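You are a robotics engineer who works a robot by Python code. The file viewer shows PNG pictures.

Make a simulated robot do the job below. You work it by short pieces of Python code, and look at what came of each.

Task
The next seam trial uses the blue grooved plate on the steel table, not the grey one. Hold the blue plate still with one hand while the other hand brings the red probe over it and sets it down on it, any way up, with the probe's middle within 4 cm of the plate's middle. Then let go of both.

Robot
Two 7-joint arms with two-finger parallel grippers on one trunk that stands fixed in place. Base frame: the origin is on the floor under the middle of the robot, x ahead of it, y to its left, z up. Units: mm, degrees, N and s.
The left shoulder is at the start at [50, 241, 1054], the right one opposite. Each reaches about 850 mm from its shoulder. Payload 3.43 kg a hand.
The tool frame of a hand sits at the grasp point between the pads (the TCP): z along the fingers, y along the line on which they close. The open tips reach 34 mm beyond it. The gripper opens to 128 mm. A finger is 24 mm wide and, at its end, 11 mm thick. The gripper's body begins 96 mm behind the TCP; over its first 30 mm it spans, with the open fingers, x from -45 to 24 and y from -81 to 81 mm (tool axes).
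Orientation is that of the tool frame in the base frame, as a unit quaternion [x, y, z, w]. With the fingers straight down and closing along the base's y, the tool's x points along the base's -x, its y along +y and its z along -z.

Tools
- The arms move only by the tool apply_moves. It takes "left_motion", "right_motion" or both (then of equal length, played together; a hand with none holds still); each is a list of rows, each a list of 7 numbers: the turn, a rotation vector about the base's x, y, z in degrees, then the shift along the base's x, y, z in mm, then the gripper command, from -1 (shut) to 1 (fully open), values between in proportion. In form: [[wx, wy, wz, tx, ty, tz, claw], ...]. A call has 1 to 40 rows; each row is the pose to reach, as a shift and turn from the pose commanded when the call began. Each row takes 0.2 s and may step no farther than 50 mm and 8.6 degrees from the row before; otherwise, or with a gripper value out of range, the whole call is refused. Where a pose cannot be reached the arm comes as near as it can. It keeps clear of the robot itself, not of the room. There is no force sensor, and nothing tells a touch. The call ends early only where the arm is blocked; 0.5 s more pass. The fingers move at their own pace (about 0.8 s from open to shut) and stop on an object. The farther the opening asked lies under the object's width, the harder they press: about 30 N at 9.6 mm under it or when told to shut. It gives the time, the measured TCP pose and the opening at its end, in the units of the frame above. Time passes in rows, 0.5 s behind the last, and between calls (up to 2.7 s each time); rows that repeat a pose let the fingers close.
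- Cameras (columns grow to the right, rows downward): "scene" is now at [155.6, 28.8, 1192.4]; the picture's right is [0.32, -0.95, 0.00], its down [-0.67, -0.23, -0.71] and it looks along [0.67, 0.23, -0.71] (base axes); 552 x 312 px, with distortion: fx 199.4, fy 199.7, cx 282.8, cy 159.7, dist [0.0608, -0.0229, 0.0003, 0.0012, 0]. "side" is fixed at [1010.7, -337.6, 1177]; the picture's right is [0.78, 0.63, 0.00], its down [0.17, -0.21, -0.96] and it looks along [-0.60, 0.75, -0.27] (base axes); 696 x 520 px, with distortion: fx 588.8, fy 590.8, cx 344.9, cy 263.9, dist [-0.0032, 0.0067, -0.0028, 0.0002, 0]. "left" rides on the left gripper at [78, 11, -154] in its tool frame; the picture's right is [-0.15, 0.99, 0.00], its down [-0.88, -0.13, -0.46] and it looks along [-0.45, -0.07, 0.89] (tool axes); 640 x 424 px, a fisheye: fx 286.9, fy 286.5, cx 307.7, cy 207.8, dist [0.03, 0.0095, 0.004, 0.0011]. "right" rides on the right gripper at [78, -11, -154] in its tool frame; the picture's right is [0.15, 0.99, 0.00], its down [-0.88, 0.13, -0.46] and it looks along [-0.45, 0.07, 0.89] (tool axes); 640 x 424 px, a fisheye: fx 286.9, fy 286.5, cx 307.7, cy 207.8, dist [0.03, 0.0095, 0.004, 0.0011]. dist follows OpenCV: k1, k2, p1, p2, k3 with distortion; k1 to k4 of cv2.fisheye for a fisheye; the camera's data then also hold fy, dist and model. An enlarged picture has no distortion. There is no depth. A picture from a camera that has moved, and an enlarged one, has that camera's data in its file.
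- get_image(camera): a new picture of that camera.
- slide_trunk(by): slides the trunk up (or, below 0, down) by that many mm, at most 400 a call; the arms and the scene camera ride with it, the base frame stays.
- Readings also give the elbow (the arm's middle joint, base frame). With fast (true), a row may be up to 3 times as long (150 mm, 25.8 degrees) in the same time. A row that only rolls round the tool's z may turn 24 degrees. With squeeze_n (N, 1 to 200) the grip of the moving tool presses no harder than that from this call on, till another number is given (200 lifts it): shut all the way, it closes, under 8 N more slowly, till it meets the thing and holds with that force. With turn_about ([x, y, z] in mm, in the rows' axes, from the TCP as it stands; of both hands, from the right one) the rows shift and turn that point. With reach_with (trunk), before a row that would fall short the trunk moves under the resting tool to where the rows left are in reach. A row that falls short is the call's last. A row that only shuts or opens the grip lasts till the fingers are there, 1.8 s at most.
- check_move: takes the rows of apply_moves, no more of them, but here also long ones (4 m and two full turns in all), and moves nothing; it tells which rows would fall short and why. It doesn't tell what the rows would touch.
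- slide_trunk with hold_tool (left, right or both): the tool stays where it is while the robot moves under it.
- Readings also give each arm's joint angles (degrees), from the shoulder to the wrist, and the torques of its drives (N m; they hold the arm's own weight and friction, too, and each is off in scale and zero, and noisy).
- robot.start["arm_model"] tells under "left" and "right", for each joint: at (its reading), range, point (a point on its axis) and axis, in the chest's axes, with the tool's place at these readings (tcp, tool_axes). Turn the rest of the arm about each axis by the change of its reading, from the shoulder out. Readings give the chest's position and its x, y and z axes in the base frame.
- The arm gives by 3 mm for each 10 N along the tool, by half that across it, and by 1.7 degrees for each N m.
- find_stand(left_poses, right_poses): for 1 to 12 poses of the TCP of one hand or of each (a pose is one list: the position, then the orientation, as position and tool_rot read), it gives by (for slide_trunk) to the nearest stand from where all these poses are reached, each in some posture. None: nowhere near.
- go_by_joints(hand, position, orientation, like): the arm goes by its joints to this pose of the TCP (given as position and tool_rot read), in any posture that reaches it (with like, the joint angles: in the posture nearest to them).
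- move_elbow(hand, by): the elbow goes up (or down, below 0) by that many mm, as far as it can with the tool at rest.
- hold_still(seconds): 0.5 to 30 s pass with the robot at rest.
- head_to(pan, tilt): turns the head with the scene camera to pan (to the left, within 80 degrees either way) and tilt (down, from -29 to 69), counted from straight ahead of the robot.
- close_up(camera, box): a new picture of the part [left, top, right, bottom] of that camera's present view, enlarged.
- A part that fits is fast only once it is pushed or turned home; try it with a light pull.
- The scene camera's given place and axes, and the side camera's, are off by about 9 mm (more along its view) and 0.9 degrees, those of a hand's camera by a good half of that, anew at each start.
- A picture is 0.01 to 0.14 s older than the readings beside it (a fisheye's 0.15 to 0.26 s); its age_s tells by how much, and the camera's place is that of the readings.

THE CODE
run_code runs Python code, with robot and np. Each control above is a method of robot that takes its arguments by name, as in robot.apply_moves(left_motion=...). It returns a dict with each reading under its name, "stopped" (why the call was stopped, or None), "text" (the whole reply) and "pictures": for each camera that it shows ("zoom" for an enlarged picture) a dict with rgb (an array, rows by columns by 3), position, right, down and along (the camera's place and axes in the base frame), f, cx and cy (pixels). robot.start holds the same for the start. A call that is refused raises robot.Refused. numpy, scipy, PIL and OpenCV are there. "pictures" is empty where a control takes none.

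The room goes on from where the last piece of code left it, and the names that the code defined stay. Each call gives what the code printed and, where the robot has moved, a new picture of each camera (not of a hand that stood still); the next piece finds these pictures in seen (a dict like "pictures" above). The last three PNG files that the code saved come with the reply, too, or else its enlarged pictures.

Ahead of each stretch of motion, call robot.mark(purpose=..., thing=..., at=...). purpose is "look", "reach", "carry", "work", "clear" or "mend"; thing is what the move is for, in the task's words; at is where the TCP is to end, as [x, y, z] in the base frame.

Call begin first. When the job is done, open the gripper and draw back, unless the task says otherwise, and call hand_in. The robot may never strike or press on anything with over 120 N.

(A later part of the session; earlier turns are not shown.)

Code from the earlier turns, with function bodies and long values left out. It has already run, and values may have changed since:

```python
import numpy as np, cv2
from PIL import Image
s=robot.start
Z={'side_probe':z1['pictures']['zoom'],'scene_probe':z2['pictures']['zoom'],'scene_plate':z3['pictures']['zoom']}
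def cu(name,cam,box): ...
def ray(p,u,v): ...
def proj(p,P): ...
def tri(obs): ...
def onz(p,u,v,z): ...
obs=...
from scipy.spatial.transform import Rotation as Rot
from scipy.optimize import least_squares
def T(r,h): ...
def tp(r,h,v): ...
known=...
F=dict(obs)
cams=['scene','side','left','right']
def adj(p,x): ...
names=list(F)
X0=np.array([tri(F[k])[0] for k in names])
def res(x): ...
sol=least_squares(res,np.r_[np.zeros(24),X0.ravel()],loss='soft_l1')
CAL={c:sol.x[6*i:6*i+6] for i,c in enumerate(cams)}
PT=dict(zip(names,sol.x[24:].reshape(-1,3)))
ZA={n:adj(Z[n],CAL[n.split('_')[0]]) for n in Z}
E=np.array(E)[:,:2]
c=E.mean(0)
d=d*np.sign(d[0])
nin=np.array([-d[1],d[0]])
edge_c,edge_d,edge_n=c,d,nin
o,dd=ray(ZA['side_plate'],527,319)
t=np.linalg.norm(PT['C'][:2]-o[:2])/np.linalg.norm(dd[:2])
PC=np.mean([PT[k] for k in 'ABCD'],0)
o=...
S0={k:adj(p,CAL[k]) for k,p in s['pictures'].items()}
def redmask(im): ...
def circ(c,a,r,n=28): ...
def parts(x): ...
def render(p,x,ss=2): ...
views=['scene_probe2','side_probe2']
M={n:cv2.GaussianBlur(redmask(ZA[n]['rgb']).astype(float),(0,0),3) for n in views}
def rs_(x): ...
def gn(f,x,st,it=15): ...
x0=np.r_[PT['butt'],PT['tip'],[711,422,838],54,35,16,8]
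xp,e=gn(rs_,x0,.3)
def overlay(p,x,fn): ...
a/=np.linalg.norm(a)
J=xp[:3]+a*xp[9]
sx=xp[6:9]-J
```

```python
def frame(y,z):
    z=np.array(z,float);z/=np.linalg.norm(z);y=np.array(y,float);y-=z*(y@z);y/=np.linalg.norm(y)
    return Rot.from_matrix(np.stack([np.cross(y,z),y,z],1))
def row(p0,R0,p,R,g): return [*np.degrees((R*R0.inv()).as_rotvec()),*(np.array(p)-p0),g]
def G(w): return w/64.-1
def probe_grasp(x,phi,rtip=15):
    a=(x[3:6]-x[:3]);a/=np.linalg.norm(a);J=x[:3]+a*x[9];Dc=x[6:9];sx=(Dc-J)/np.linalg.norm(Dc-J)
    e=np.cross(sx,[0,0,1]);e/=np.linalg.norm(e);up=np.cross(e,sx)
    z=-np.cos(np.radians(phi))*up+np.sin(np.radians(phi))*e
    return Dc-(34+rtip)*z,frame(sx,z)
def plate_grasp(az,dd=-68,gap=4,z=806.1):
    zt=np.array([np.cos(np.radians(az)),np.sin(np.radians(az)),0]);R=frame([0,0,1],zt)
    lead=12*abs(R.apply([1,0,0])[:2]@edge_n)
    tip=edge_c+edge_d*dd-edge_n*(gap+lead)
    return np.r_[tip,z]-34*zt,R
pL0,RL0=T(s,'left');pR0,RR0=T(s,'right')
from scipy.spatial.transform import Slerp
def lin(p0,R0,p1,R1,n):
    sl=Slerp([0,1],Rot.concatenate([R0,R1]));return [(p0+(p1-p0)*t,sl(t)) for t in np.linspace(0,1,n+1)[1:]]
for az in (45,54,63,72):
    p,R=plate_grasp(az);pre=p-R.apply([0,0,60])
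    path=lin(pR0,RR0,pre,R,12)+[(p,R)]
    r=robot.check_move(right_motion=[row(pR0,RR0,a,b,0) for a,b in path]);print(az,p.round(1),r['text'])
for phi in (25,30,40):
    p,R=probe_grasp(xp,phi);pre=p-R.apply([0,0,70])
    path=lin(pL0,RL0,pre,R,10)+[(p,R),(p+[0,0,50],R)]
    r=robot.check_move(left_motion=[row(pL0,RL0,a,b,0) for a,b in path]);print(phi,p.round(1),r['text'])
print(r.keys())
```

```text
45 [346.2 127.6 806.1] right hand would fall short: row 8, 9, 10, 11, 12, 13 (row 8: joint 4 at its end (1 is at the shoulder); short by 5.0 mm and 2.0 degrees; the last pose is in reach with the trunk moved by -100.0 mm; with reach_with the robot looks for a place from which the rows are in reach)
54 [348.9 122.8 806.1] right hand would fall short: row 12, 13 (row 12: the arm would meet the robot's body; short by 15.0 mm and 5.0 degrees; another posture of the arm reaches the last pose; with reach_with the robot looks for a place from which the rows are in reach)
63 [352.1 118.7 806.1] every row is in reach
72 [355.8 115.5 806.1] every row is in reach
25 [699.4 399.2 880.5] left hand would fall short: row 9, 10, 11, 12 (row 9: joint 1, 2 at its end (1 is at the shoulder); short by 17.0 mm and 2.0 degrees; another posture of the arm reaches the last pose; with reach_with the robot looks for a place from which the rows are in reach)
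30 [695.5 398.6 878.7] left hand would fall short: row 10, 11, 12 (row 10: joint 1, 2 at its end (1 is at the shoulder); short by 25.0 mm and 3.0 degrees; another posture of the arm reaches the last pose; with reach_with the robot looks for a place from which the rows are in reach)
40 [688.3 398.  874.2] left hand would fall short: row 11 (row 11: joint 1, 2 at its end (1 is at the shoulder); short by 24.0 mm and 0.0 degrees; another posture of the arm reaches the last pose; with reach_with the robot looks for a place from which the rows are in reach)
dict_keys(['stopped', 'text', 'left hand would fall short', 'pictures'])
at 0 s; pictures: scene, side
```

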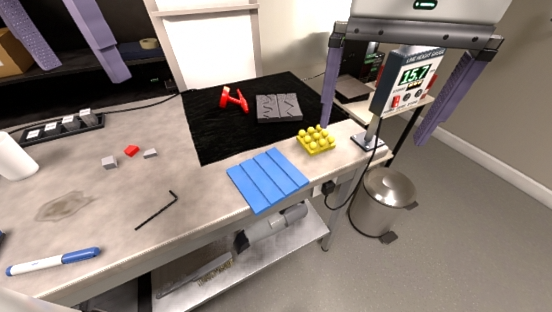

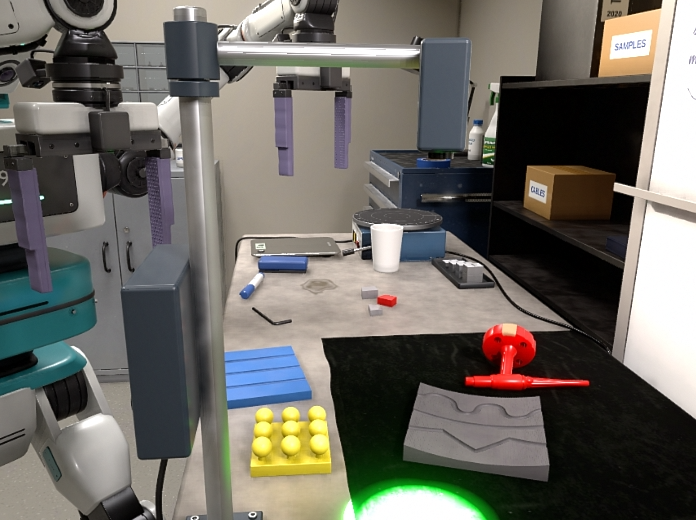

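```python
AM=s['arm_model']
def fk(h,q):
    m=AM[h];dq=np.radians(np.array(q)-m['at']);R=Rot.identity();t=np.zeros(3);pts=[]
    for i in range(7):
        a=np.array(m['axis'][i]);a/=np.linalg.norm(a);p=np.array(m['point'][i]);pts.append(R.apply(p)+t)
        Ri=Rot.from_rotvec(a*dq[i]);t=R.apply(p-Ri.apply(p))+t;R=R*Ri
    return R.apply(m['tcp'])+t,R*Rot.from_matrix(np.array(m['tool_axes']).T),np.array(pts)
CH0=np.array(s['chest position'])
print(fk('left',AM['left']['at'])[0]+CH0,fk('left',AM['left']['at'])[1].as_quat())
def ik(h,p,R,q0,dz=0,wm=0.02,wq=0.01):
    lo,hi=np.array(AM[h]['range']).T;ch=CH0+[0,0,dz]
    def f(q):
        a,b,_=fk(h,q)
        return np.r_[a+ch-p,np.degrees((b*R.inv()).as_rotvec())*4,wq*(q-q0),wm*np.maximum(0,20-np.minimum(q-lo,hi-q))*5]
    r=least_squares(f,np.clip(q0,lo+.1,hi-.1),bounds=(lo,hi));return r.x,np.linalg.norm(r.fun[:6]),fk(h,r.x)[2]+ch
for dz in (0,-60,-100,-140,-180):
  for phi in (35,45,55):
    p,R=probe_grasp(xp,phi);q=np.array(AM['left']['at'])
    for a,b in lin(pL0+[0,0,dz],RL0,p,R,4): q,e,pts=ik('left',a,b,q,dz)
    print(dz,phi,q.round(0),round(e,1),pts[3].round(0))
print('other branch')
for phi in (30,35,45):
    p,R=probe_grasp(xp,phi);q,e,pts=ik('left',p,R,np.array([70,30,-80,50,90,-70,0.]));print(phi,q.round(0),round(e,1),pts[3].round(0))
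print('right')
for dz in (0,-100,-140):
  for az in (54,63,72):
    p,R=plate_grasp(az);q=np.array(AM['right']['at']);pre=p-R.apply([0,0,50])
    for a,b in lin(pR0+[0,0,dz],RR0,pre,R,6): q,e,pts=ik('right',a,b,q,dz)
    q2,e2,pts2=ik('right',p,R,q,dz)
    print(dz,az,q.round(0),round(e,1),pts[3].round(0),q2.round(0),round(e2,1))
```

```text
[ 357.4  406.  1093.3] [-1.44999177e-03  9.99998108e-01 -5.99996594e-04  1.14999347e-03]
0 35 [-66. 147.  46.  71.  76. -62.  55.] 20.4 [ 299.  399. 1149.]
0 45 [-66. 147.  43.  77.  63. -59.  68.] 3.0 [ 299.  399. 1148.]
0 55 [-65. 145.  38.  86.  46. -57.  84.] 0.1 [ 293.  409. 1147.]
-60 35 [-66. 147.  56.  66.  75. -71.  47.] 11.0 [ 299.  397. 1092.]
-60 45 [-61. 146.  46.  76.  68. -63.  60.] 0.1 [ 289.  402. 1108.]
-60 55 [-60. 142.  42.  88.  51. -60.  75.] 0.1 [ 276.  421. 1108.]
-100 35 [-66. 147.  63.  63.  73. -77.  42.] 9.1 [ 299.  396. 1054.]
-100 45 [-59. 146.  50.  75.  70. -67.  55.] 0.1 [ 282.  404. 1078.]
-100 55 [-57. 141.  45.  87.  55. -63.  68.] 0.1 [ 266.  426. 1078.]
-140 35 [-66. 147.  71.  60.  70. -82.  38.] 10.7 [ 299.  395. 1017.]
-140 45 [-57. 146.  54.  73.  71. -70.  50.] 0.1 [ 278.  404. 1046.]
-140 55 [-55. 140.  50.  86.  58. -65.  62.] 0.0 [ 259.  429. 1045.]
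-180 35 [-66. 147.  79.  58.  67. -86.  33.] 15.6 [298. 394. 979.]
-180 45 [-56. 146.  58.  69.  72. -74.  44.] 0.1 [ 276.  401. 1013.]
-180 55 [-53. 140.  54.  83.  60. -68.  56.] 0.0 [ 254.  430. 1011.]
other branch
30 [ 92.  30. -92.  52.  55. -83.  39.] 0.0 [ 327.  379. 1063.]
35 [ 90.  35. -89.  62.  49. -82.  43.] 0.0 [ 315.  402. 1051.]
45 [ 83.  42. -83.  76.  36. -80.  49.] 0.0 [ 292.  433. 1024.]
right
0 54 [ -18.   17.  -42.  127. -143.   15. -126.] 0.0 [ -29. -319.  763.] [ -13.    7.  -43.  120. -144.   19. -128.] 0.0
0 63 [   2.   33.  -54.  125. -144.    8. -105.] 0.0 [  70. -395.  784.] [   5.   22.  -54.  118. -144.   13. -108.] 0.0
0 72 [  27.   43.  -74.  120. -142.   -4.  -90.] 0.0 [ 164. -437.  841.] [  43.   35.  -89.  114.  -81.  -13. -145.] 0.0
-100 54 [ -25.   -4.  -35.  142. -148.   45. -133.] 0.1 [ -68. -205.  667.] [ -18.  -10.  -38.  133. -154.   44. -129.] 0.1
-100 63 [   0.   23.  -42.  139. -145.   33. -102.] 0.0 [  66. -349.  662.] [   0.    8.  -41.  132. -144.   40. -112.] 0.0
-100 72 [  29.   43.  -62.  134. -144.   14.  -79.] 0.0 [ 175. -437.  748.] [  29.   30.  -61.  127. -144.   20.  -83.] 0.0
-140 54 [ -20.   -7.  -37.  144. -153.   50. -126.] 10.4 [ -41. -189.  620.] [ -13.  -12.  -40.  137. -161.   51. -121.] 0.1
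-140 63 [   3.   17.  -39.  144. -146.   44.  -99.] 0.1 [  81. -320.  614.] [  -1.   -2.  -36.  135. -146.   53. -115.] 0.0
-140 72 [  34.   42.  -59.  138. -144.   20.  -73.] 0.0 [ 193. -434.  718.] [  33.   29.  -58.  131. -144.   27.  -78.] 0.0
at 0 s; pictures: none, as the robot has not moved
```

```python
def probe_mid(x):
    a=(x[3:6]-x[:3]);L=np.linalg.norm(a);a/=L;J=x[:3]+a*x[9];Dc=x[6:9];sx=(Dc-J)/np.linalg.norm(Dc-J)
    P=np.concatenate(parts(x));out={}
    V=[np.pi*36*11,np.pi*56*23,np.pi*100*44,np.pi*32*57,np.pi*13*29,np.pi*55*50,np.pi*35.5**2*16*.93,np.pi*85*7]
    out['com']=sum(v*q.mean(0) for v,q in zip(V,parts(x)))/sum(V)
    n=np.cross(a,sx);n/=np.linalg.norm(n)
    for k,u in (('box_bar',a),('box_stem',sx)):
        B=np.stack([u,np.cross(n,u),n]);Q=P@B.T;out[k]=((Q.min(0)+Q.max(0))/2)@B
    out['aabb']=(P.min(0)+P.max(0))/2
    return out
mids=probe_mid(xp);print({k:v.round(1) for k,v in mids.items()})
mid=(mids['com']+(mids['box_bar']+mids['box_stem'])/2)/2;print(mid)
phi=35
pG,RG=probe_grasp(xp,phi);pre=pG-RG.apply([0,0,80])
qpre,e,pts=ik('left',pre,RG,np.array([85,45,-90,80,50,-80,40.]));print('pre',pre.round(0),qpre.round(0),pts[3].round(0))
q0=np.array(AM['left']['at'])
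for t in np.linspace(0,1,9):
    a,b,pts=fk('left',q0+(qpre-q0)*t);print(t,(a+CH0).round(0),b.apply([0,0,1]).round(2),(pts[3]+CH0).round(0))
def place(yaw,pG=pG,RG=RG,mid=mid,dz=9.2):
    Y=Rot.from_euler('z',yaw,degrees=True);p=Y.apply(pG-mid)+np.r_[PC[:2],mid[2]+dz];return p,Y*RG
for yaw in (0,-30,-55,-80,-110):
    p,R=place(yaw);q=qpre.copy()
    for a,b in lin(pG+[0,0,50],RG,p,R,5): q,e,pts=ik('left',a,b,q)
    print(yaw,p.round(0),q.round(0),round(e,1),'elbow',pts[3].round(0),'wrist',pts[5].round(0),'cam',(p+R.apply([78,11,-154])).round(0))
```

```text
{'com': array([722.4, 405.9, 831.1]), 'box_bar': array([738.3, 409. , 827.9]), 'box_stem': array([752. , 399.5, 820.9]), 'aabb': array([751.1, 388. , 839.4])}
[733.77763526 405.0656184  827.737605  ]
pre [658. 358. 937.] [ 95.  36. -87.  74.  51. -94.  47.] [ 310.  409. 1077.]
0.0 [ 357.  406. 1093.] [ 0. -0. -1.] [  74.  476. 1256.]
0.125 [ 350.  494. 1061.] [ 0.1  -0.05 -0.99] [  42.  514. 1202.]
0.25 [350. 549. 999.] [ 0.13 -0.1  -0.99] [  35.  540. 1139.]
0.375 [370. 565. 928.] [ 0.13 -0.14 -0.98] [  54.  551. 1079.]
0.5 [412. 548. 866.] [ 0.1  -0.13 -0.99] [  96.  548. 1032.]
0.625 [469. 508. 829.] [ 0.09 -0.06 -0.99] [ 153.  531. 1006.]
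0.75 [533. 459. 827.] [ 0.12  0.08 -0.99] [ 215.  500. 1006.]
0.875 [599. 408. 862.] [ 0.24  0.29 -0.93] [ 270.  459. 1031.]
1.0 [658. 358. 937.] [ 0.43  0.5  -0.75] [ 310.  409. 1077.]
0 [405. 155. 886.] [ 122.   14. -117.  123.   88.  -95.  114.] 0.0 elbow [ 311.  301. 1208.] wrist [ 304.   38. 1064.] cam [269.  83. 965.]
-30 [407. 177. 886.] [ 113.   37. -109.  141.   63.  -95.   86.] 0.0 elbow [ 290.  413. 1147.] wrist [ 260.  126. 1064.] cam [253. 182. 965.]
-55 [417. 193. 886.] [ 75.  59. -70. 144.  52. -91.  38.] 7.8 elbow [ 221.  498. 1013.] wrist [ 272.  206. 1067.] cam [280. 262. 965.]
-80 [433. 202. 886.] [ 89.  76. -86. 139.  68. -58.   2.] 0.0 elbow [ 143.  538. 1052.] wrist [ 299.  282. 1064.] cam [338. 323. 965.]
-110 [455. 204. 886.] [ 84.  74. -81. 119. 103. -54. -57.] 0.0 elbow [ 151.  535. 1045.] wrist [ 379.  339. 1064.] cam [433. 356. 965.]
at 0 s; pictures: none, as the robot has not moved
```

```python
for phi in (50,55,60,65):
  pG,RG=probe_grasp(xp,phi);pre=pG-RG.apply([0,0,70])
  for yaw in (-30,-60,-90,-120):
    p,R=place(yaw,pG,RG)
    path=lin(pL0,RL0,pre,RG,8)+[(pG,RG),(pG+[-10,0,50],RG)]+lin(pG+[-10,0,50],RG,p+[0,0,40],R,8)+[(p,R),(p-R.apply([0,0,50]),R)]
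    r=robot.check_move(left_motion=[row(pL0,RL0,a,b,0) for a,b in path])
    q=q0.copy();Q=[]
    for a,b in path: q,e,pts=ik('left',a,b,q);Q.append((q,e,pts))
    print(phi,yaw,r['text'].split('\n')[0][:170]);print('    ',Q[8][0].round(0),Q[-2][0].round(0),round(Q[-2][1],1),Q[-2][2][3].round(0),Q[-2][2][5].round(0))
```

```text
50 -30 left hand would fall short: row 17, 18, 19, 20 (row 17: joint 4 at its end (1 is at the shoulder); short by 23.0 mm and 2.0 degrees; the last pose is in reach with the tr
     [-65. 146.  40.  82.  55. -57.  76.] [-66. 147.  61. 144.  47. -94.  95.] 32.7 [ 299.  396. 1154.] [ 244.  130. 1025.]
50 -60 left hand would fall short: row 17, 18, 19, 20 (row 17: joint 4 at its end (1 is at the shoulder); short by 16.0 mm and 3.0 degrees; the last pose is in reach with the tr
     [-65. 146.  40.  82.  55. -57.  76.] [-26. 129.   6. 144.   9. -29.  82.] 26.2 [ 153.  482. 1220.] [ 268.  289. 1021.]
50 -90 every row is in reach
     [-65. 146.  40.  82.  55. -57.  76.] [-21. 122.  -2. 129.  19.   9.  46.] 0.0 [ 128.  504. 1199.] [ 322.  364. 1017.]
50 -120 every row is in reach
     [-65. 146.  40.  82.  55. -57.  76.] [-45. 126.  20. 100.   1.  47.  48.] 0.0 [ 197.  487. 1172.] [ 439.  399. 1017.]
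55 -30 left hand would fall short: row 17, 18, 19, 20 (row 17: joint 4 at its end (1 is at the shoulder); short by 45.0 mm and 4.0 degrees; no clear posture reaches the last pos
     [-65. 145.  38.  86.  46. -57.  84.] [-66. 147.  56. 144.  40. -93.  97.] 45.9 [ 299.  397. 1152.] [ 245.  137. 1011.]
55 -60 left hand would fall short: row 17, 18, 19, 20 (row 17: joint 4 at its end (1 is at the shoulder); short by 26.0 mm and 5.0 degrees; the last pose is in reach with the tr
     [-65. 145.  38.  86.  46. -57.  84.] [-26. 128.  -2. 144. -18. -30. 102.] 25.2 [ 152.  486. 1215.] [258. 308. 997.]
55 -90 every row is in reach
     [-65. 145.  38.  86.  46. -57.  84.] [-23. 118.  -3. 126.  22.  14.  38.] 0.0 [ 123.  517. 1176.] [324. 381. 999.]
55 -120 every row is in reach
     [-65. 145.  38.  86.  46. -57.  84.] [-49. 128.  19.  96.  10.  53.  39.] 0.0 [ 210.  481. 1169.] [449. 413. 999.]
60 -30 left hand would fall short: row 16, 17, 18, 19, 20 (row 16: joint 4 at its end (1 is at the shoulder); short by 17.0 mm and 1.0 degrees; the last pose is in reach with th
     [-66. 144.  35.  90.  37. -58.  92.] [-66. 147.  50. 144.  30. -91. 100.] 57.6 [ 299.  398. 1150.] [246. 149. 991.]
60 -60 left hand would fall short: row 17, 18, 19, 20 (row 17: joint 4 at its end (1 is at the shoulder); short by 30.0 mm and 5.0 degrees; the last pose is in reach with the tr
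     [-66. 144.  35.  90.  37. -58.  92.] [-29. 128.  -8. 144. -38. -36. 115.] 20.0 [ 157.  489. 1207.] [246. 322. 974.]
60 -90 every row is in reach
     [-66. 144.  35.  90.  37. -58.  92.] [-26. 107.   1. 123.   3.  18.  51.] 0.0 [ 107.  537. 1129.] [327. 396. 980.]
60 -120 every row is in reach
     [-66. 144.  35.  90.  37. -58.  92.] [-53. 130.  18.  91.  17.  59.  33.] 0.0 [ 225.  474. 1161.] [460. 424. 980.]
65 -30 left hand would fall short: row 16, 17, 18, 19, 20 (row 16: joint 4 at its end (1 is at the shoulder); short by 28.0 mm and 2.0 degrees; the last pose is in reach with th
     [-66. 144.  32.  92.  28. -59. 100.] [-66. 147.  39. 144.  13. -89. 107.] 66.0 [ 299.  400. 1147.] [243. 174. 957.]
65 -60 left hand would fall short: row 17, 18, 19, 20 (row 17: joint 4 at its end (1 is at the shoulder); short by 26.0 mm and 5.0 degrees; the last pose is in reach with the tr
     [-66. 144.  32.  92.  28. -59. 100.] [-30. 118. -10. 144. -45. -37. 111.] 11.6 [ 138.  516. 1169.] [233. 329. 954.]
65 -90 every row is in reach
     [-66. 144.  32.  92.  28. -59. 100.] [-35.  99.  11. 120.  -7.  23.  56.] 0.0 [  95.  548. 1085.] [331. 410. 960.]
65 -120 every row is in reach
     [-66. 144.  32.  92.  28. -59. 100.] [-58. 132.  18.  86.  23.  66.  28.] 0.0 [ 240.  467. 1150.] [470. 434. 960.]
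at 0 s; pictures: scene, side
```

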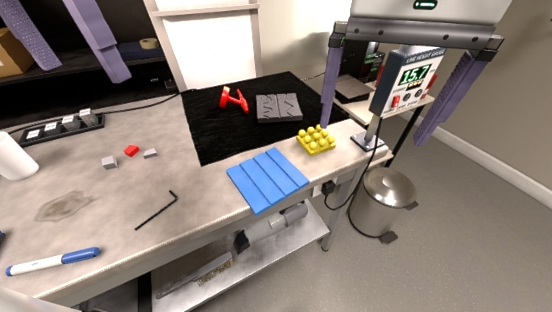

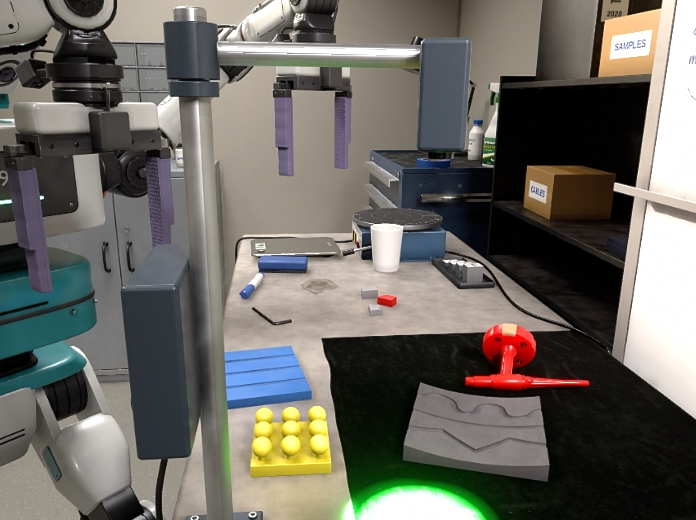

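```python
def ease(n,k=0.25):
    t=np.linspace(0,1,401);v=np.minimum(1,np.minimum(t,1-t)/k+.12);c=np.r_[0,np.cumsum((v[1:]+v[:-1])/2)];c/=c[-1]
    return np.interp(np.linspace(0,1,n+1)[1:],t,c)
def bez(P,t):
    P=[np.array(p,float) for p in P]
    while len(P)>1: P=[a+(b-a)*t for a,b in zip(P[:-1],P[1:])]
    return P[0]
def curve(P,R0,R1,n,r0=0,r1=1):
    sl=Slerp([0,1],Rot.concatenate([R0,R1]));return [(bez(P,t),sl(float(np.clip((t-r0)/(r1-r0),0,1)))) for t in ease(n)]
def steps(p0,R0,path):
    P=[(p0,R0)]+path
    return max(np.linalg.norm(a[0]-b[0]) for a,b in zip(P[:-1],P[1:])).round(1),round(max(np.degrees((a[1]*b[1].inv()).magnitude()) for a,b in zip(P[:-1],P[1:])),1)
def handpts(w,side):
    P=[[x,sg*(w/2+t),z] for x in(-12,12) for sg in(-1,1) for t in(0,14) for z in(34,0,-50,-90)]
    P+=[[x,y,z] for x in(-45,24) for y in(-81,81) for z in(-96,-126)]
    P+=[[x,y+11*side,z] for x in(60,105) for y in(-30,30) for z in(-135,-185)]
    return np.array(P,float)
AZ=66
pH,RH=plate_grasp(AZ);preH=pH-RH.apply([0,0,50])
pathR=curve([pR0,(pR0+preH)/2+[0,-25,0],preH],RR0,RH,17)
wR=np.interp(np.arange(1,18),[0,10,17],[128,50,50])
print(pH,preH,steps(pR0,RR0,pathR))
for (p,R),w in zip(pathR,wR):
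    H=p+R.apply(handpts(w,-1));nn=(H[:,:2]-edge_c)@edge_n
    print(p.round(0),round(np.min(np.hypot(np.maximum(0,-28-nn),np.maximum(0,H[:,2]-812))),0),end=' | ')
rowsR=[row(pR0,RR0,p,R,G(w)) for (p,R),w in zip(pathR,wR)]
print(robot.check_move(right_motion=rowsR+[row(pR0,RR0,pH,RH,G(50))])['text'])
```

```text
[353.32778883 117.54152286 806.1       ] [332.99095668  71.86424998 806.1       ] (np.float64(20.1), np.float64(6.7))
[ 438.  -23. 1023.] 179.0 | [ 434.  -21. 1016.] 174.0 | [ 429.  -19. 1004.] 167.0 | [421. -15. 989.] 152.0 | [414. -10. 973.] 134.0 | [406.  -4. 957.] 117.0 | [398.   2. 941.] 101.0 | [390.   8. 925.] 86.0 | [382.  15. 908.] 72.0 | [375.  23. 892.] 59.0 | [367.  31. 876.] 48.0 | [359.  39. 860.] 39.0 | [351.  48. 844.] 33.0 | [344.  57. 829.] 29.0 | [339.  64. 818.] 26.0 | [335.  69. 810.] 24.0 | [333.  72. 806.] 23.0 | every row is in reach
at 0 s; pictures: scene, side
```

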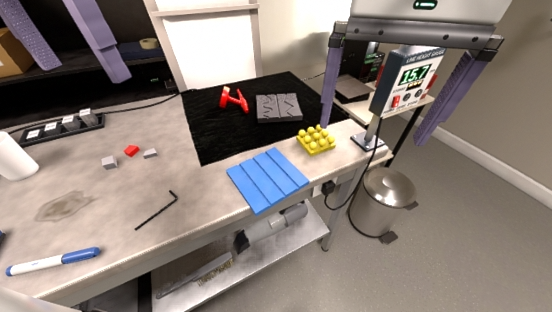

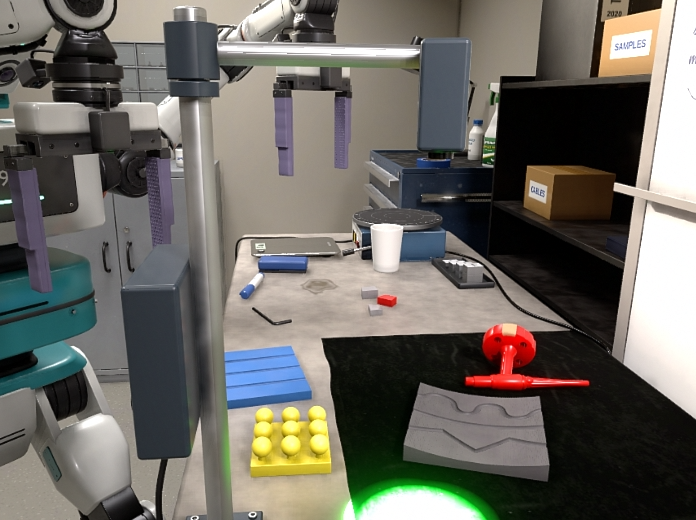

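```python
robot.mark(purpose='reach',thing='blue grooved plate',at=[float(v) for v in pH])
r=robot.apply_moves(right_motion=rowsR);print(r['text'])
cmdR=(preH,RH)
```

```text
time_s: 3.8
left_position: [357.9, 405.6, 1094.1]
left_tool_rot: [-0.003, 1.0, 0.0, 0.001]
left_finger_gap: 128.0
left_joint angles: [-1.6, 129.7, 20.8, 94.1, 132.0, -101.4, 16.9]
left_joint torques: [5.57, 7.89, 5.01, -2.97, -0.15, 0.08, -0.01]
left_elbow: [76.0, 476.9, 1257.1]
right_position: [331.5, 72.1, 807.0]
right_tool_rot: [0.147, 0.69, 0.693, 0.149]
right_finger_gap: 49.7
right_joint angles: [10.8, 37.5, -61.2, 123.3, -165.0, 3.6, -78.1]
right_joint torques: [2.82, 0.93, 0.71, 5.41, -0.21, -0.76, 0.2]
right_elbow: [110.6, -416.9, 803.1]
right joints allow a turn about the tool's z of: [250.0, -90.0]
trunk travel left (down, up): [-225.0, 176.0]
chest position: [-1.1, 0.8, 1053.4]
chest axes: [[1.0, 0.0, 0.0001], [0.0, 1.0, 0.0], [-0.0001, 0.0, 1.0]]
head pan, tilt: [18.6, 45.1]
at 4 s; pictures: scene, right, side
```

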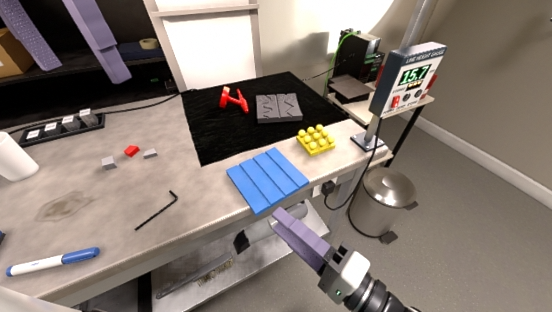

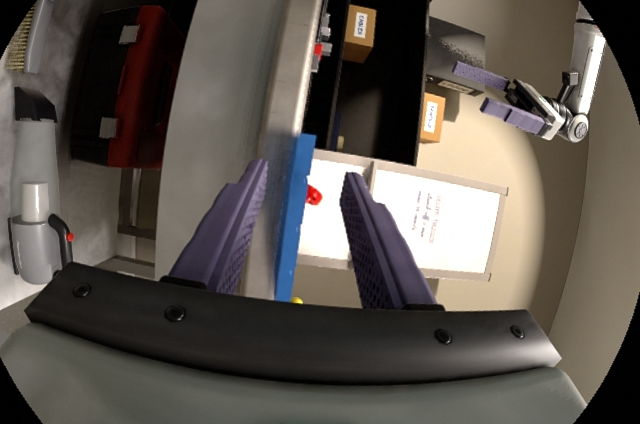

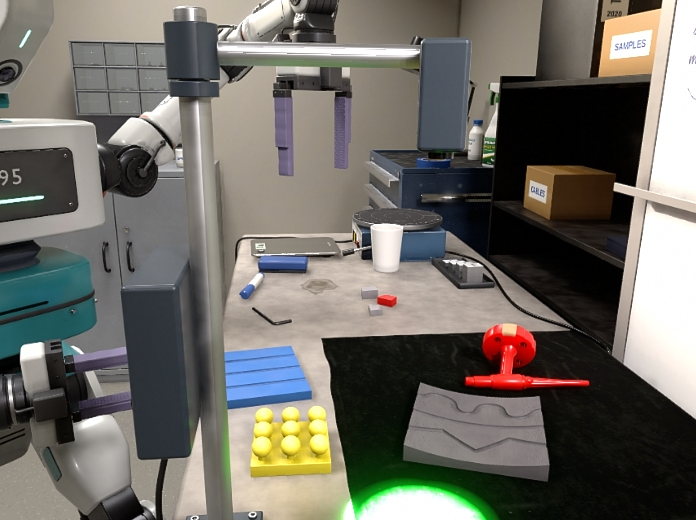

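```python
r1=r
cu('right_pre','right',[230,110,390,270]);cu('scene_pre','scene',[230,175,340,270]);cu('side_pre','side',[20,330,170,440])
# hand camera correction kept in the tool frame
def handadj(p,h,Rnow):
    R0=T(s,h)[1];Q=Rnow*R0.inv();x=CAL[h]
    return adj(p,np.r_[Q.apply(x[:3]),Q.apply(x[3:])])
pn,Rn=T(r1,'right')
ZA['right_pre']=handadj(Z['right_pre'],'right',Rn);ZA['scene_pre']=adj(Z['scene_pre'],CAL['scene']);ZA['side_pre']=adj(Z['side_pre'],CAL['side'])
pts={'A':PT['A'],'Ab':PT['A']-[0,0,12],'D':PT['D'],'Db':PT['D']-[0,0,12]}
for x in(11,-11):
    for y in(24.85,-24.85): pts[f'f{x},{y}']=pn+Rn.apply([x,y,34])
for n in('right_pre','scene_pre','side_pre'):
    im=Z[n]['rgb'].copy()
    for k,P in pts.items():
        u=proj(ZA[n],P)[0];cv2.circle(im,(int(round(u[0])),int(round(u[1]))),3,(0,255,0),1);print(n,k,u.round(0),end='; ')
    print();Image.fromarray(im).save(n+'.png')
```

```text
right_pre {'position': array([198. , -37.6, 794.6]), 'right': array([-0.137,  0.059,  0.989]), 'down': array([ 0.615, -0.778,  0.131]), 'along': array([0.777, 0.626, 0.07 ]), 'f': np.float64(1080.3), 'cx': np.float64(310.2), 'cy': np.float64(393.9), 'age_s': np.float64(0.244), 'rgb': (640, 640, 3)}
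scene_pre {'position': array([ 155.4,   28.8, 1193. ]), 'right': array([ 0.319, -0.948,  0.   ]), 'down': array([-0.671, -0.226, -0.706]), 'along': array([ 0.67 ,  0.225, -0.708]), 'f': np.float64(673.5), 'cx': np.float64(268.7), 'cy': np.float64(-51.4), 'age_s': np.float64(0.022), 'rgb': (315, 552, 3)}
side_pre {'position': array([1010.7, -337.6, 1177. ]), 'right': array([0.78 , 0.625, 0.   ]), 'down': array([ 0.168, -0.21 , -0.963]), 'along': array([-0.602,  0.752, -0.269]), 'f': np.float64(2721.2), 'cx': np.float64(1504.9), 'cy': np.float64(-302.2), 'age_s': np.float64(0.03), 'rgb': (517, 696, 3)}
right_pre A [346. 125.]; right_pre Ab [287. 117.]; right_pre D [315. 112.]; right_pre Db [279. 106.]; right_pre f11,24.85 [457. 249.]; right_pre f11,-24.85 [171. 209.]; right_pre f-11,24.85 [432. 363.]; right_pre f-11,-24.85 [160. 326.]; 
scene_pre A [177. 130.]; scene_pre Ab [179. 139.]; scene_pre D [ 76. -16.]; scene_pre Db [79. -6.]; scene_pre f11,24.85 [230. 142.]; scene_pre f11,-24.85 [233. 180.]; scene_pre f-11,24.85 [256. 117.]; scene_pre f-11,-24.85 [256. 156.]; 
side_pre A [791. 119.]; side_pre Ab [794. 154.]; side_pre D [1255.   75.]; side_pre Db [1256.  108.]; side_pre f11,24.85 [670.  94.]; side_pre f11,-24.85 [682. 242.]; side_pre f-11,24.85 [684. 121.]; side_pre f-11,-24.85 [696. 271.];
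at 4 s; pictures: right_pre.png, scene_pre.png, side_pre.png
```

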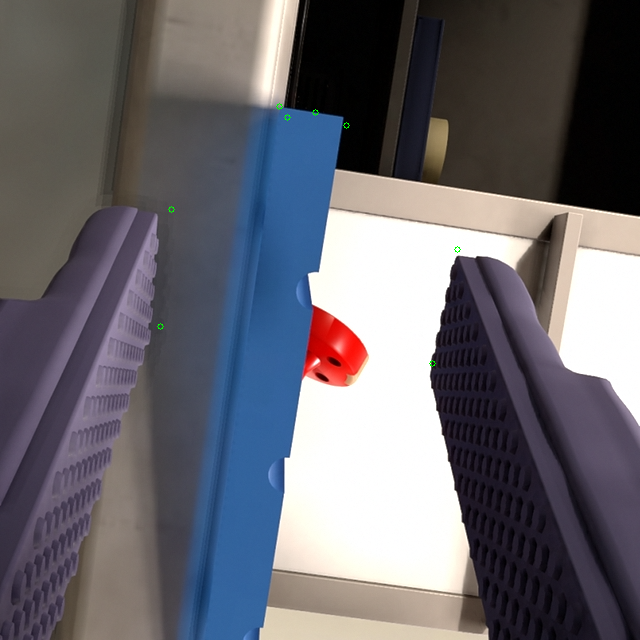

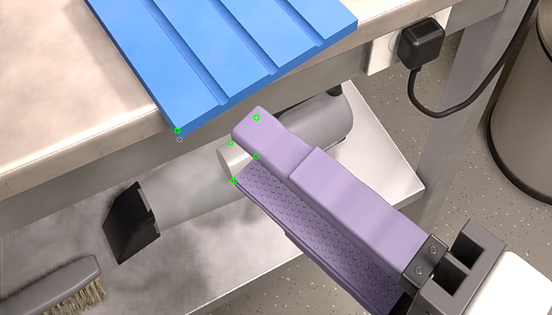

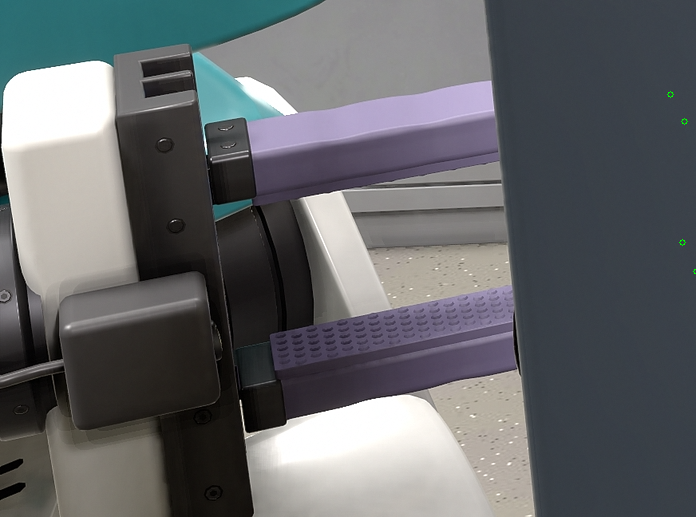

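```python
pH[2]=805.4
path=curve([cmdR[0],pH],RH,RH,5)
rows=[row(*cmdR,p,R,G(w)) for (p,R),w in zip(path,[48,44,38,32,28])]
rows+=[row(*cmdR,pH,RH,-1)]
robot.mark(purpose='reach',thing='blue grooved plate',at=[float(v) for v in pH])
r=robot.apply_moves(right_motion=rows,squeeze_n=30);print(r['text']);cmdR=(pH.copy(),RH)
r2=r
cu('scene_hold','scene',[215,130,325,240]);cu('right_hold','right',[230,110,390,270])
ZA['scene_hold']=adj(Z['scene_hold'],CAL['scene'])
im=Z['scene_hold']['rgb'].copy()
for k in 'ABCD':
    u=proj(ZA['scene_hold'],PT[k])[0];cv2.circle(im,(int(round(u[0])),int(round(u[1]))),3,(0,255,0),1)
Image.fromarray(im).save('scene_hold.png')
```

```text
time_s: 5.9
left_position: [358.1, 405.6, 1094.1]
left_tool_rot: [-0.003, 1.0, 0.0, 0.001]
left_finger_gap: 128.0
left_joint angles: [-1.6, 129.7, 20.8, 94.2, 132.0, -101.4, 16.9]
left_joint torques: [5.59, 7.35, 5.0, -3.18, -0.12, 0.08, 0.03]
left_elbow: [76.0, 476.9, 1257.1]
right_position: [352.0, 117.7, 806.5]
right_tool_rot: [0.146, 0.691, 0.692, 0.149]
right_finger_gap: 12.0
right_joint angles: [13.4, 27.3, -61.3, 117.1, -155.3, 8.1, -90.0]
right_joint torques: [3.8, -0.6, 0.66, 5.43, -0.13, -0.97, 0.18]
right_elbow: [121.9, -366.3, 781.7]
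right joints allow a turn about the tool's z of: [130.0, -90.0]
trunk travel left (down, up): [-225.0, 176.0]
chest position: [-1.0, 0.8, 1053.4]
chest axes: [[1.0, 0.0, 0.0], [0.0, 1.0, 0.0], [0.0, 0.0, 1.0]]
head pan, tilt: [18.6, 45.1]
scene_hold {'position': array([ 155.6,   28.8, 1192.9]), 'right': array([ 0.319, -0.948,  0.   ]), 'down': array([-0.671, -0.226, -0.706]), 'along': array([ 0.67 ,  0.225, -0.708]), 'f': np.float64(575.3), 'cx': np.float64(312.6), 'cy': np.float64(85.3), 'age_s': np.float64(0.038), 'rgb': (315, 552, 3)}
right_hold {'position': array([218.2,   8.6, 795. ]), 'right': array([-0.14 ,  0.059,  0.988]), 'down': array([ 0.616, -0.776,  0.134]), 'along': array([0.775, 0.628, 0.072]), 'f': np.float64(1080.3), 'cx': np.float64(310.2), 'cy': np.float64(393.9), 'age_s': np.float64(0.26), 'rgb': (640, 640, 3)}
at 6 s; pictures: scene, right, side, right_hold.png, scene_hold.png
```

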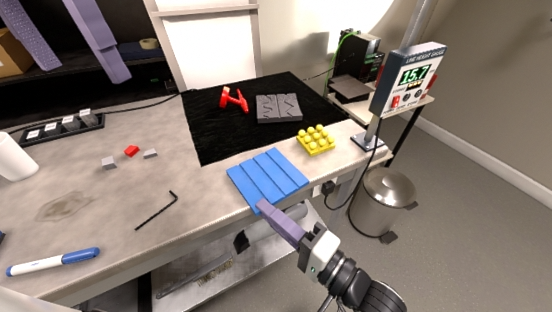

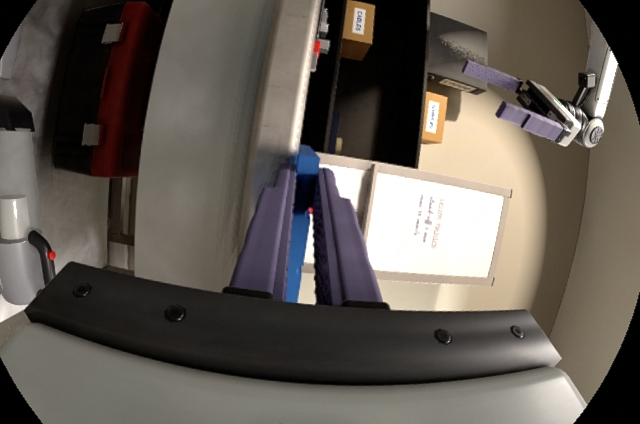

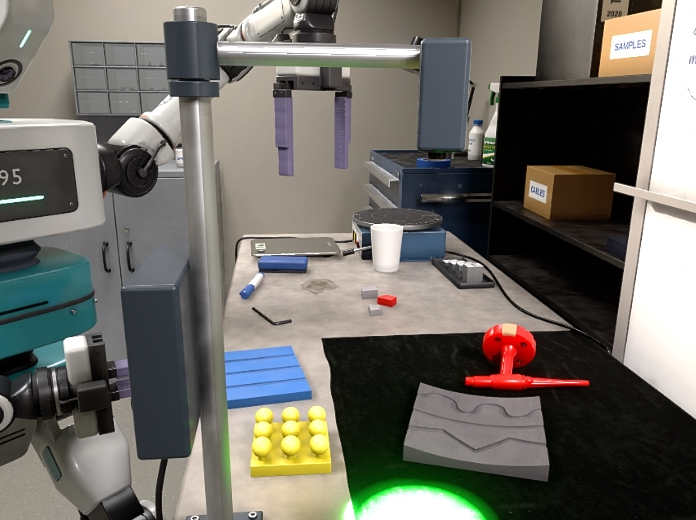

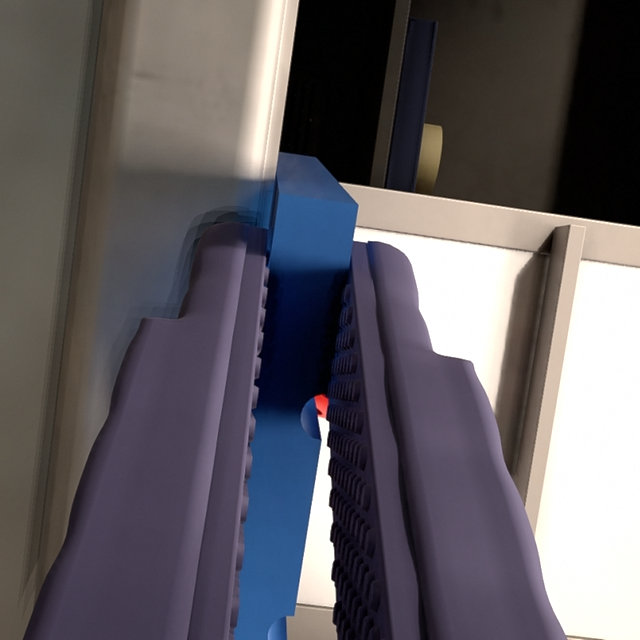

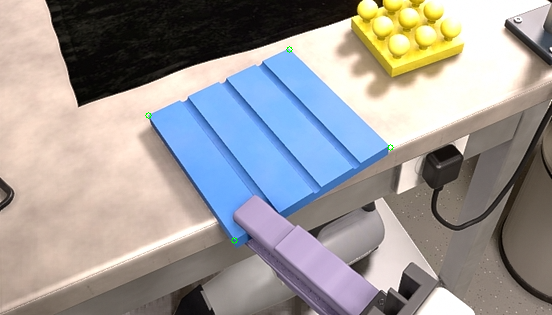

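```python
pG,RG=probe_grasp(xp,55,rtip=15);zG=RG.apply([0,0,1]);preG=pG-zG*60
pL,RL=T(r2,'left')
pathL=curve([pL,(pL+preG)/2+[-10,-10,0],preG-zG*60,preG],RL,RG,15,0,.92)
wL=np.interp(np.arange(1,16),[0,10,15],[128,56,56])
print(pG,preG,steps(pL,RL,pathL))
print([round(float((p+R.apply(handpts(w,1)))[:,2].min())) for (p,R),w in zip(pathL+[(pG,RG)],list(wL)+[56])])
rowsL=[row(pL,RL,p,R,G(w)) for (p,R),w in zip(pathL,wL)]
pP,RP=place(-90,pG,RG)
carry=curve([pG,pG+[-10,-5,110],pP+[20,20,110],pP],RG,RP,18,.1,.85)
print(pP,steps(pG,RG,carry))
print(robot.check_move(left_motion=rowsL+[row(pL,RL,p,R,0) for p,R in [(pG,RG)]+carry])['text'])
```

```text
[678.92376624 398.55297443 865.47548993] [637.38225392 369.02073528 897.13223653] (np.float64(37.3), np.float64(5.3))
[1053, 1038, 1018, 993, 971, 950, 931, 915, 901, 888, 877, 867, 860, 856, 854, 822]
[440.12205686 217.14826534 874.67548993] (np.float64(28.9), np.float64(8.3))
every row is in reach
at 6 s; pictures: scene, side
```

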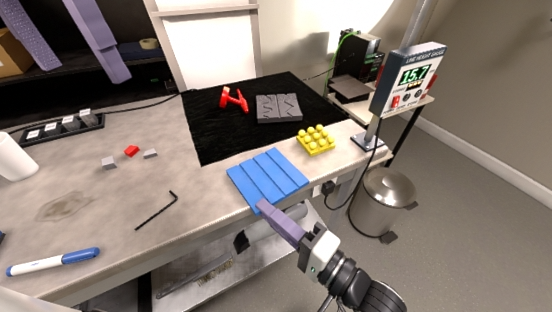

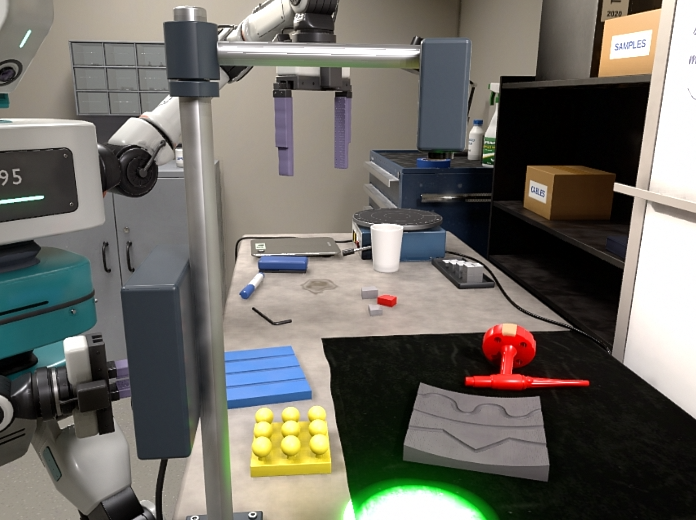

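```python
robot.mark(purpose='reach',thing='red probe',at=[float(v) for v in pG])
r=robot.apply_moves(left_motion=rowsL);print(r['text']);r3=r;cmdL=(preG.copy(),RG)
pn,Rn=T(r3,'left');print('err',pn-preG,np.degrees((Rn*RG.inv()).as_rotvec()))
cu('left_pre','left',[215,90,415,290]);cu('side_pre2','side',[420,270,620,420]);cu('scene_pre2','scene',[185,55,265,125])
ZA['left_pre']=handadj(Z['left_pre'],'left',Rn);ZA['side_pre2']=adj(Z['side_pre2'],CAL['side']);ZA['scene_pre2']=adj(Z['scene_pre2'],CAL['scene'])
w=r3['left_finger_gap']
for n in('left_pre','side_pre2','scene_pre2'):
    overlay(ZA[n],xp,n+'.png');im=np.array(Image.open(n+'.png'))
    for x in(11,-11):
        for y in(w/2,-w/2):
            u=proj(ZA[n],pn+Rn.apply([x,y,34]))[0];cv2.circle(im,(int(round(u[0])),int(round(u[1]))),3,(0,255,255),1)
    Image.fromarray(im).save(n+'.png')
```

```text
time_s: 9.3
left_position: [639.0, 368.5, 895.3]
left_tool_rot: [-0.057, 0.873, 0.252, 0.414]
left_finger_gap: 56.5
left_joint angles: [-57.7, 144.1, 36.6, 98.9, 47.6, -64.0, 87.2]
left_joint torques: [12.83, 1.65, 5.35, -2.39, -1.0, -0.3, 0.01]
left_elbow: [276.5, 415.2, 1182.3]
right_position: [352.0, 117.6, 806.5]
right_tool_rot: [0.147, 0.691, 0.692, 0.149]
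right_finger_gap: 12.0
right_joint angles: [13.4, 27.4, -61.4, 117.0, -155.3, 8.0, -90.0]
right_joint torques: [3.85, -0.87, 0.74, 5.72, -0.15, -1.03, 0.2]
right_elbow: [128.6, -368.5, 784.2]
left joints allow a turn about the tool's z of: [260.0, -90.0]
trunk travel left (down, up): [-225.0, 176.0]
chest position: [-1.1, 0.2, 1054.4]
chest axes: [[1.0, 0.0, -0.0001], [0.0, 1.0, 0.0], [0.0001, 0.0, 1.0]]
head pan, tilt: [18.6, 45.1]
err [ 1.61774608 -0.52073528 -1.83223653] [-0.04077809  0.19587679 -0.39469727]
left_pre {'position': array([478.1, 312.4, 924.4]), 'right': array([-0.211,  0.841,  0.498]), 'down': array([ 0.298, -0.43 ,  0.852]), 'along': array([ 0.931,  0.328, -0.159]), 'f': np.float64(836.3), 'cx': np.float64(294.6), 'cy': np.float64(380.9), 'age_s': np.float64(0.246), 'rgb': (640, 640, 3)}
side_pre2 {'position': array([1010.7, -337.6, 1177. ]), 'right': array([0.78 , 0.625, 0.   ]), 'down': array([ 0.168, -0.21 , -0.963]), 'along': array([-0.602,  0.752, -0.269]), 'f': np.float64(2027.7), 'cx': np.float64(-255.8), 'cy': np.float64(-21.2), 'age_s': np.float64(0.023), 'rgb': (517, 696, 3)}
scene_pre2 {'position': array([ 155.7,   28.8, 1193.8]), 'right': array([ 0.319, -0.948,  0.   ]), 'down': array([-0.671, -0.226, -0.706]), 'along': array([ 0.669,  0.225, -0.708]), 'f': np.float64(910.5), 'cx': np.float64(536.6), 'cy': np.float64(470.5), 'age_s': np.float64(0.048), 'rgb': (315, 552, 3)}
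at 9 s; pictures: scene, left, side, left_pre.png, side_pre2.png, scene_pre2.png
```

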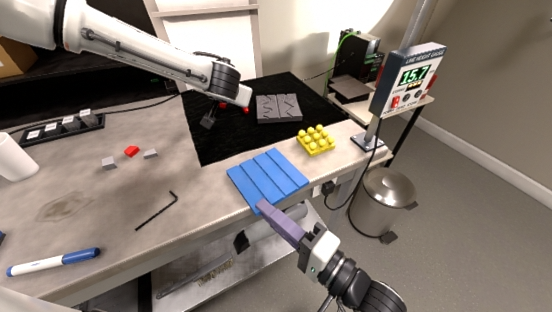

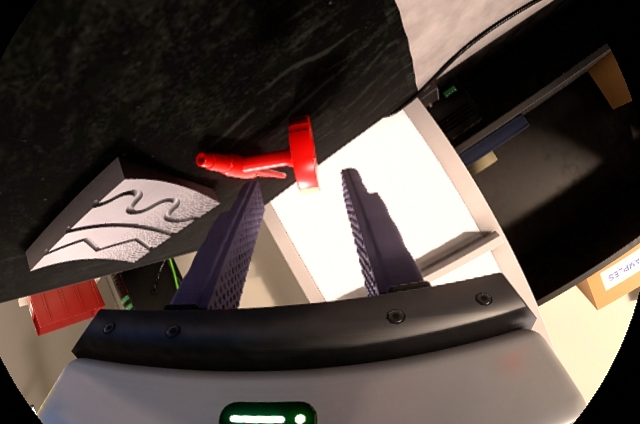

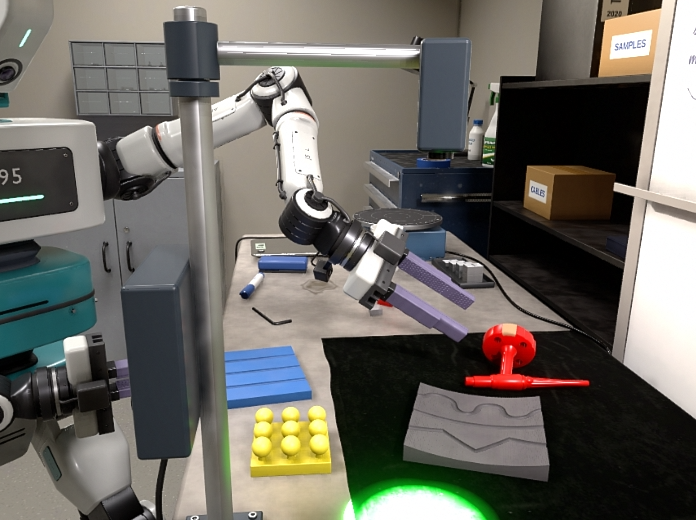

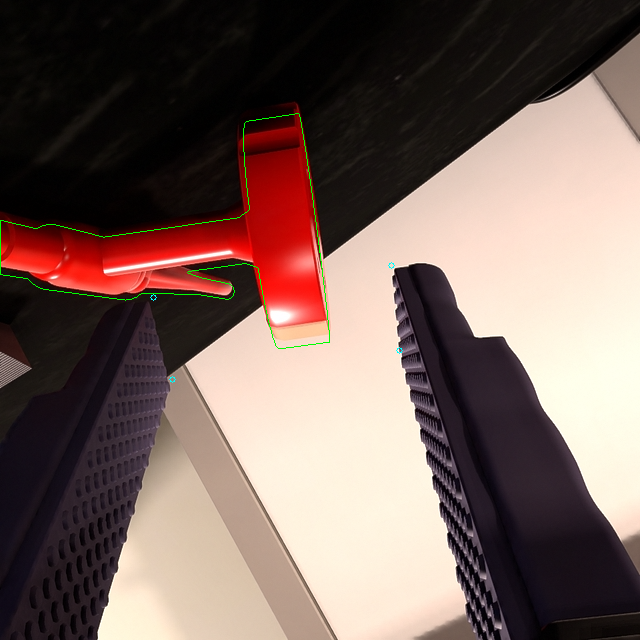

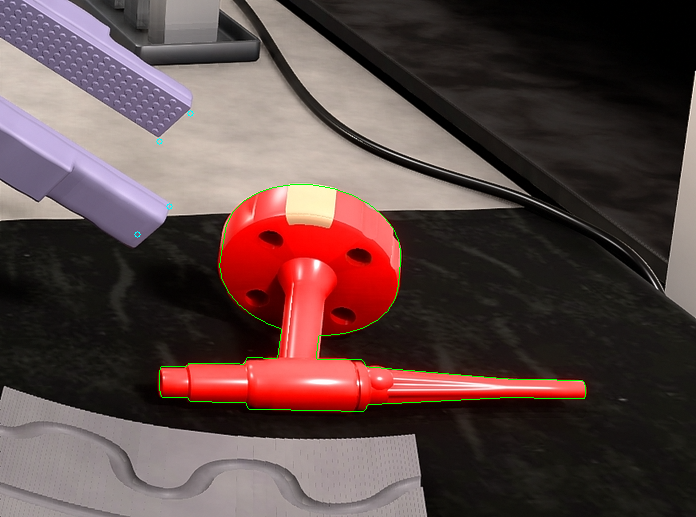

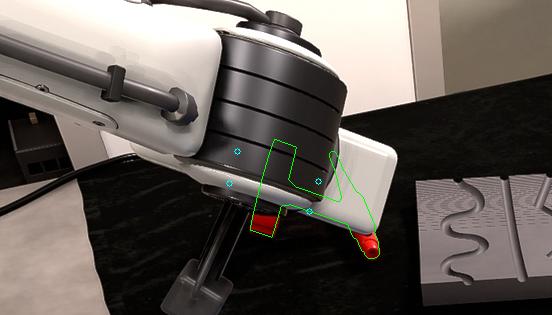

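```python
pG2=pG-zG*1.0+RG.apply([1.5,0,0])
path=curve([cmdL[0],pG2],RG,RG,5)
rows=[row(*cmdL,p,R,G(w)) for (p,R),w in zip(path,[54,50,44,38,34])]+[row(*cmdL,pG2,RG,-1)]
robot.mark(purpose='reach',thing='red probe',at=[float(v) for v in pG2])
r=robot.apply_moves(left_motion=rows,squeeze_n=40);print(r['text']);r4=r;cmdL=(pG2.copy(),RG)
pn,Rn=T(r4,'left');print('err',pn-pG2,np.degrees((Rn*RG.inv()).as_rotvec()))
cu('left_g','left',[160,70,400,290]);cu('side_g','side',[440,290,620,420])
ZA['left_g']=handadj(Z['left_g'],'left',Rn);ZA['side_g']=adj(Z['side_g'],CAL['side'])
for n in('left_g','side_g'): overlay(ZA[n],xp,n+'.png')
```

```text
time_s: 11.4
left_position: [678.0, 397.5, 865.5]
left_tool_rot: [-0.059, 0.872, 0.254, 0.415]
left_finger_gap: 16.9
left_joint angles: [-64.7, 145.6, 36.2, 87.0, 45.8, -56.7, 85.6]
left_joint torques: [14.48, 0.79, 5.26, -2.51, -0.81, -0.19, -0.08]
left_elbow: [294.8, 407.2, 1153.2]
right_position: [352.0, 117.6, 806.5]
right_tool_rot: [0.147, 0.691, 0.692, 0.149]
right_finger_gap: 12.0
right_joint angles: [13.4, 27.4, -61.4, 117.0, -155.3, 8.1, -90.0]
right_joint torques: [4.05, -0.98, 0.67, 5.73, -0.16, -1.02, 0.16]
right_elbow: [128.6, -368.5, 784.2]
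left joints allow a turn about the tool's z of: [260.0, -90.0]
trunk travel left (down, up): [-225.0, 176.0]
chest position: [-1.1, 0.2, 1054.4]
chest axes: [[1.0, 0.0, -0.0001], [0.0, 1.0, 0.0], [0.0001, 0.0, 1.0]]
head pan, tilt: [18.6, 45.1]
err [ 0.74205139 -0.71851378  0.62716062] [ 0.09995876  0.00417873 -0.12203163]
left_g {'position': array([516.8, 342.1, 892.8]), 'right': array([-0.216,  0.839,  0.5  ]), 'down': array([ 0.296, -0.431,  0.852]), 'along': array([ 0.93 ,  0.332, -0.155]), 'f': np.float64(663.5), 'cx': np.float64(402.1), 'cy': np.float64(401.4), 'age_s': np.float64(0.252), 'rgb': (640, 640, 3)}
side_g {'position': array([1010.7, -337.6, 1177. ]), 'right': array([0.78 , 0.625, 0.   ]), 'down': array([ 0.168, -0.21 , -0.963]), 'along': array([-0.602,  0.752, -0.269]), 'f': np.float64(2272.2), 'cx': np.float64(-367.3), 'cy': np.float64(-93.4), 'age_s': np.float64(0.029), 'rgb': (517, 696, 3)}
at 11 s; pictures: scene, left, side, left_g.png, side_g.png
```

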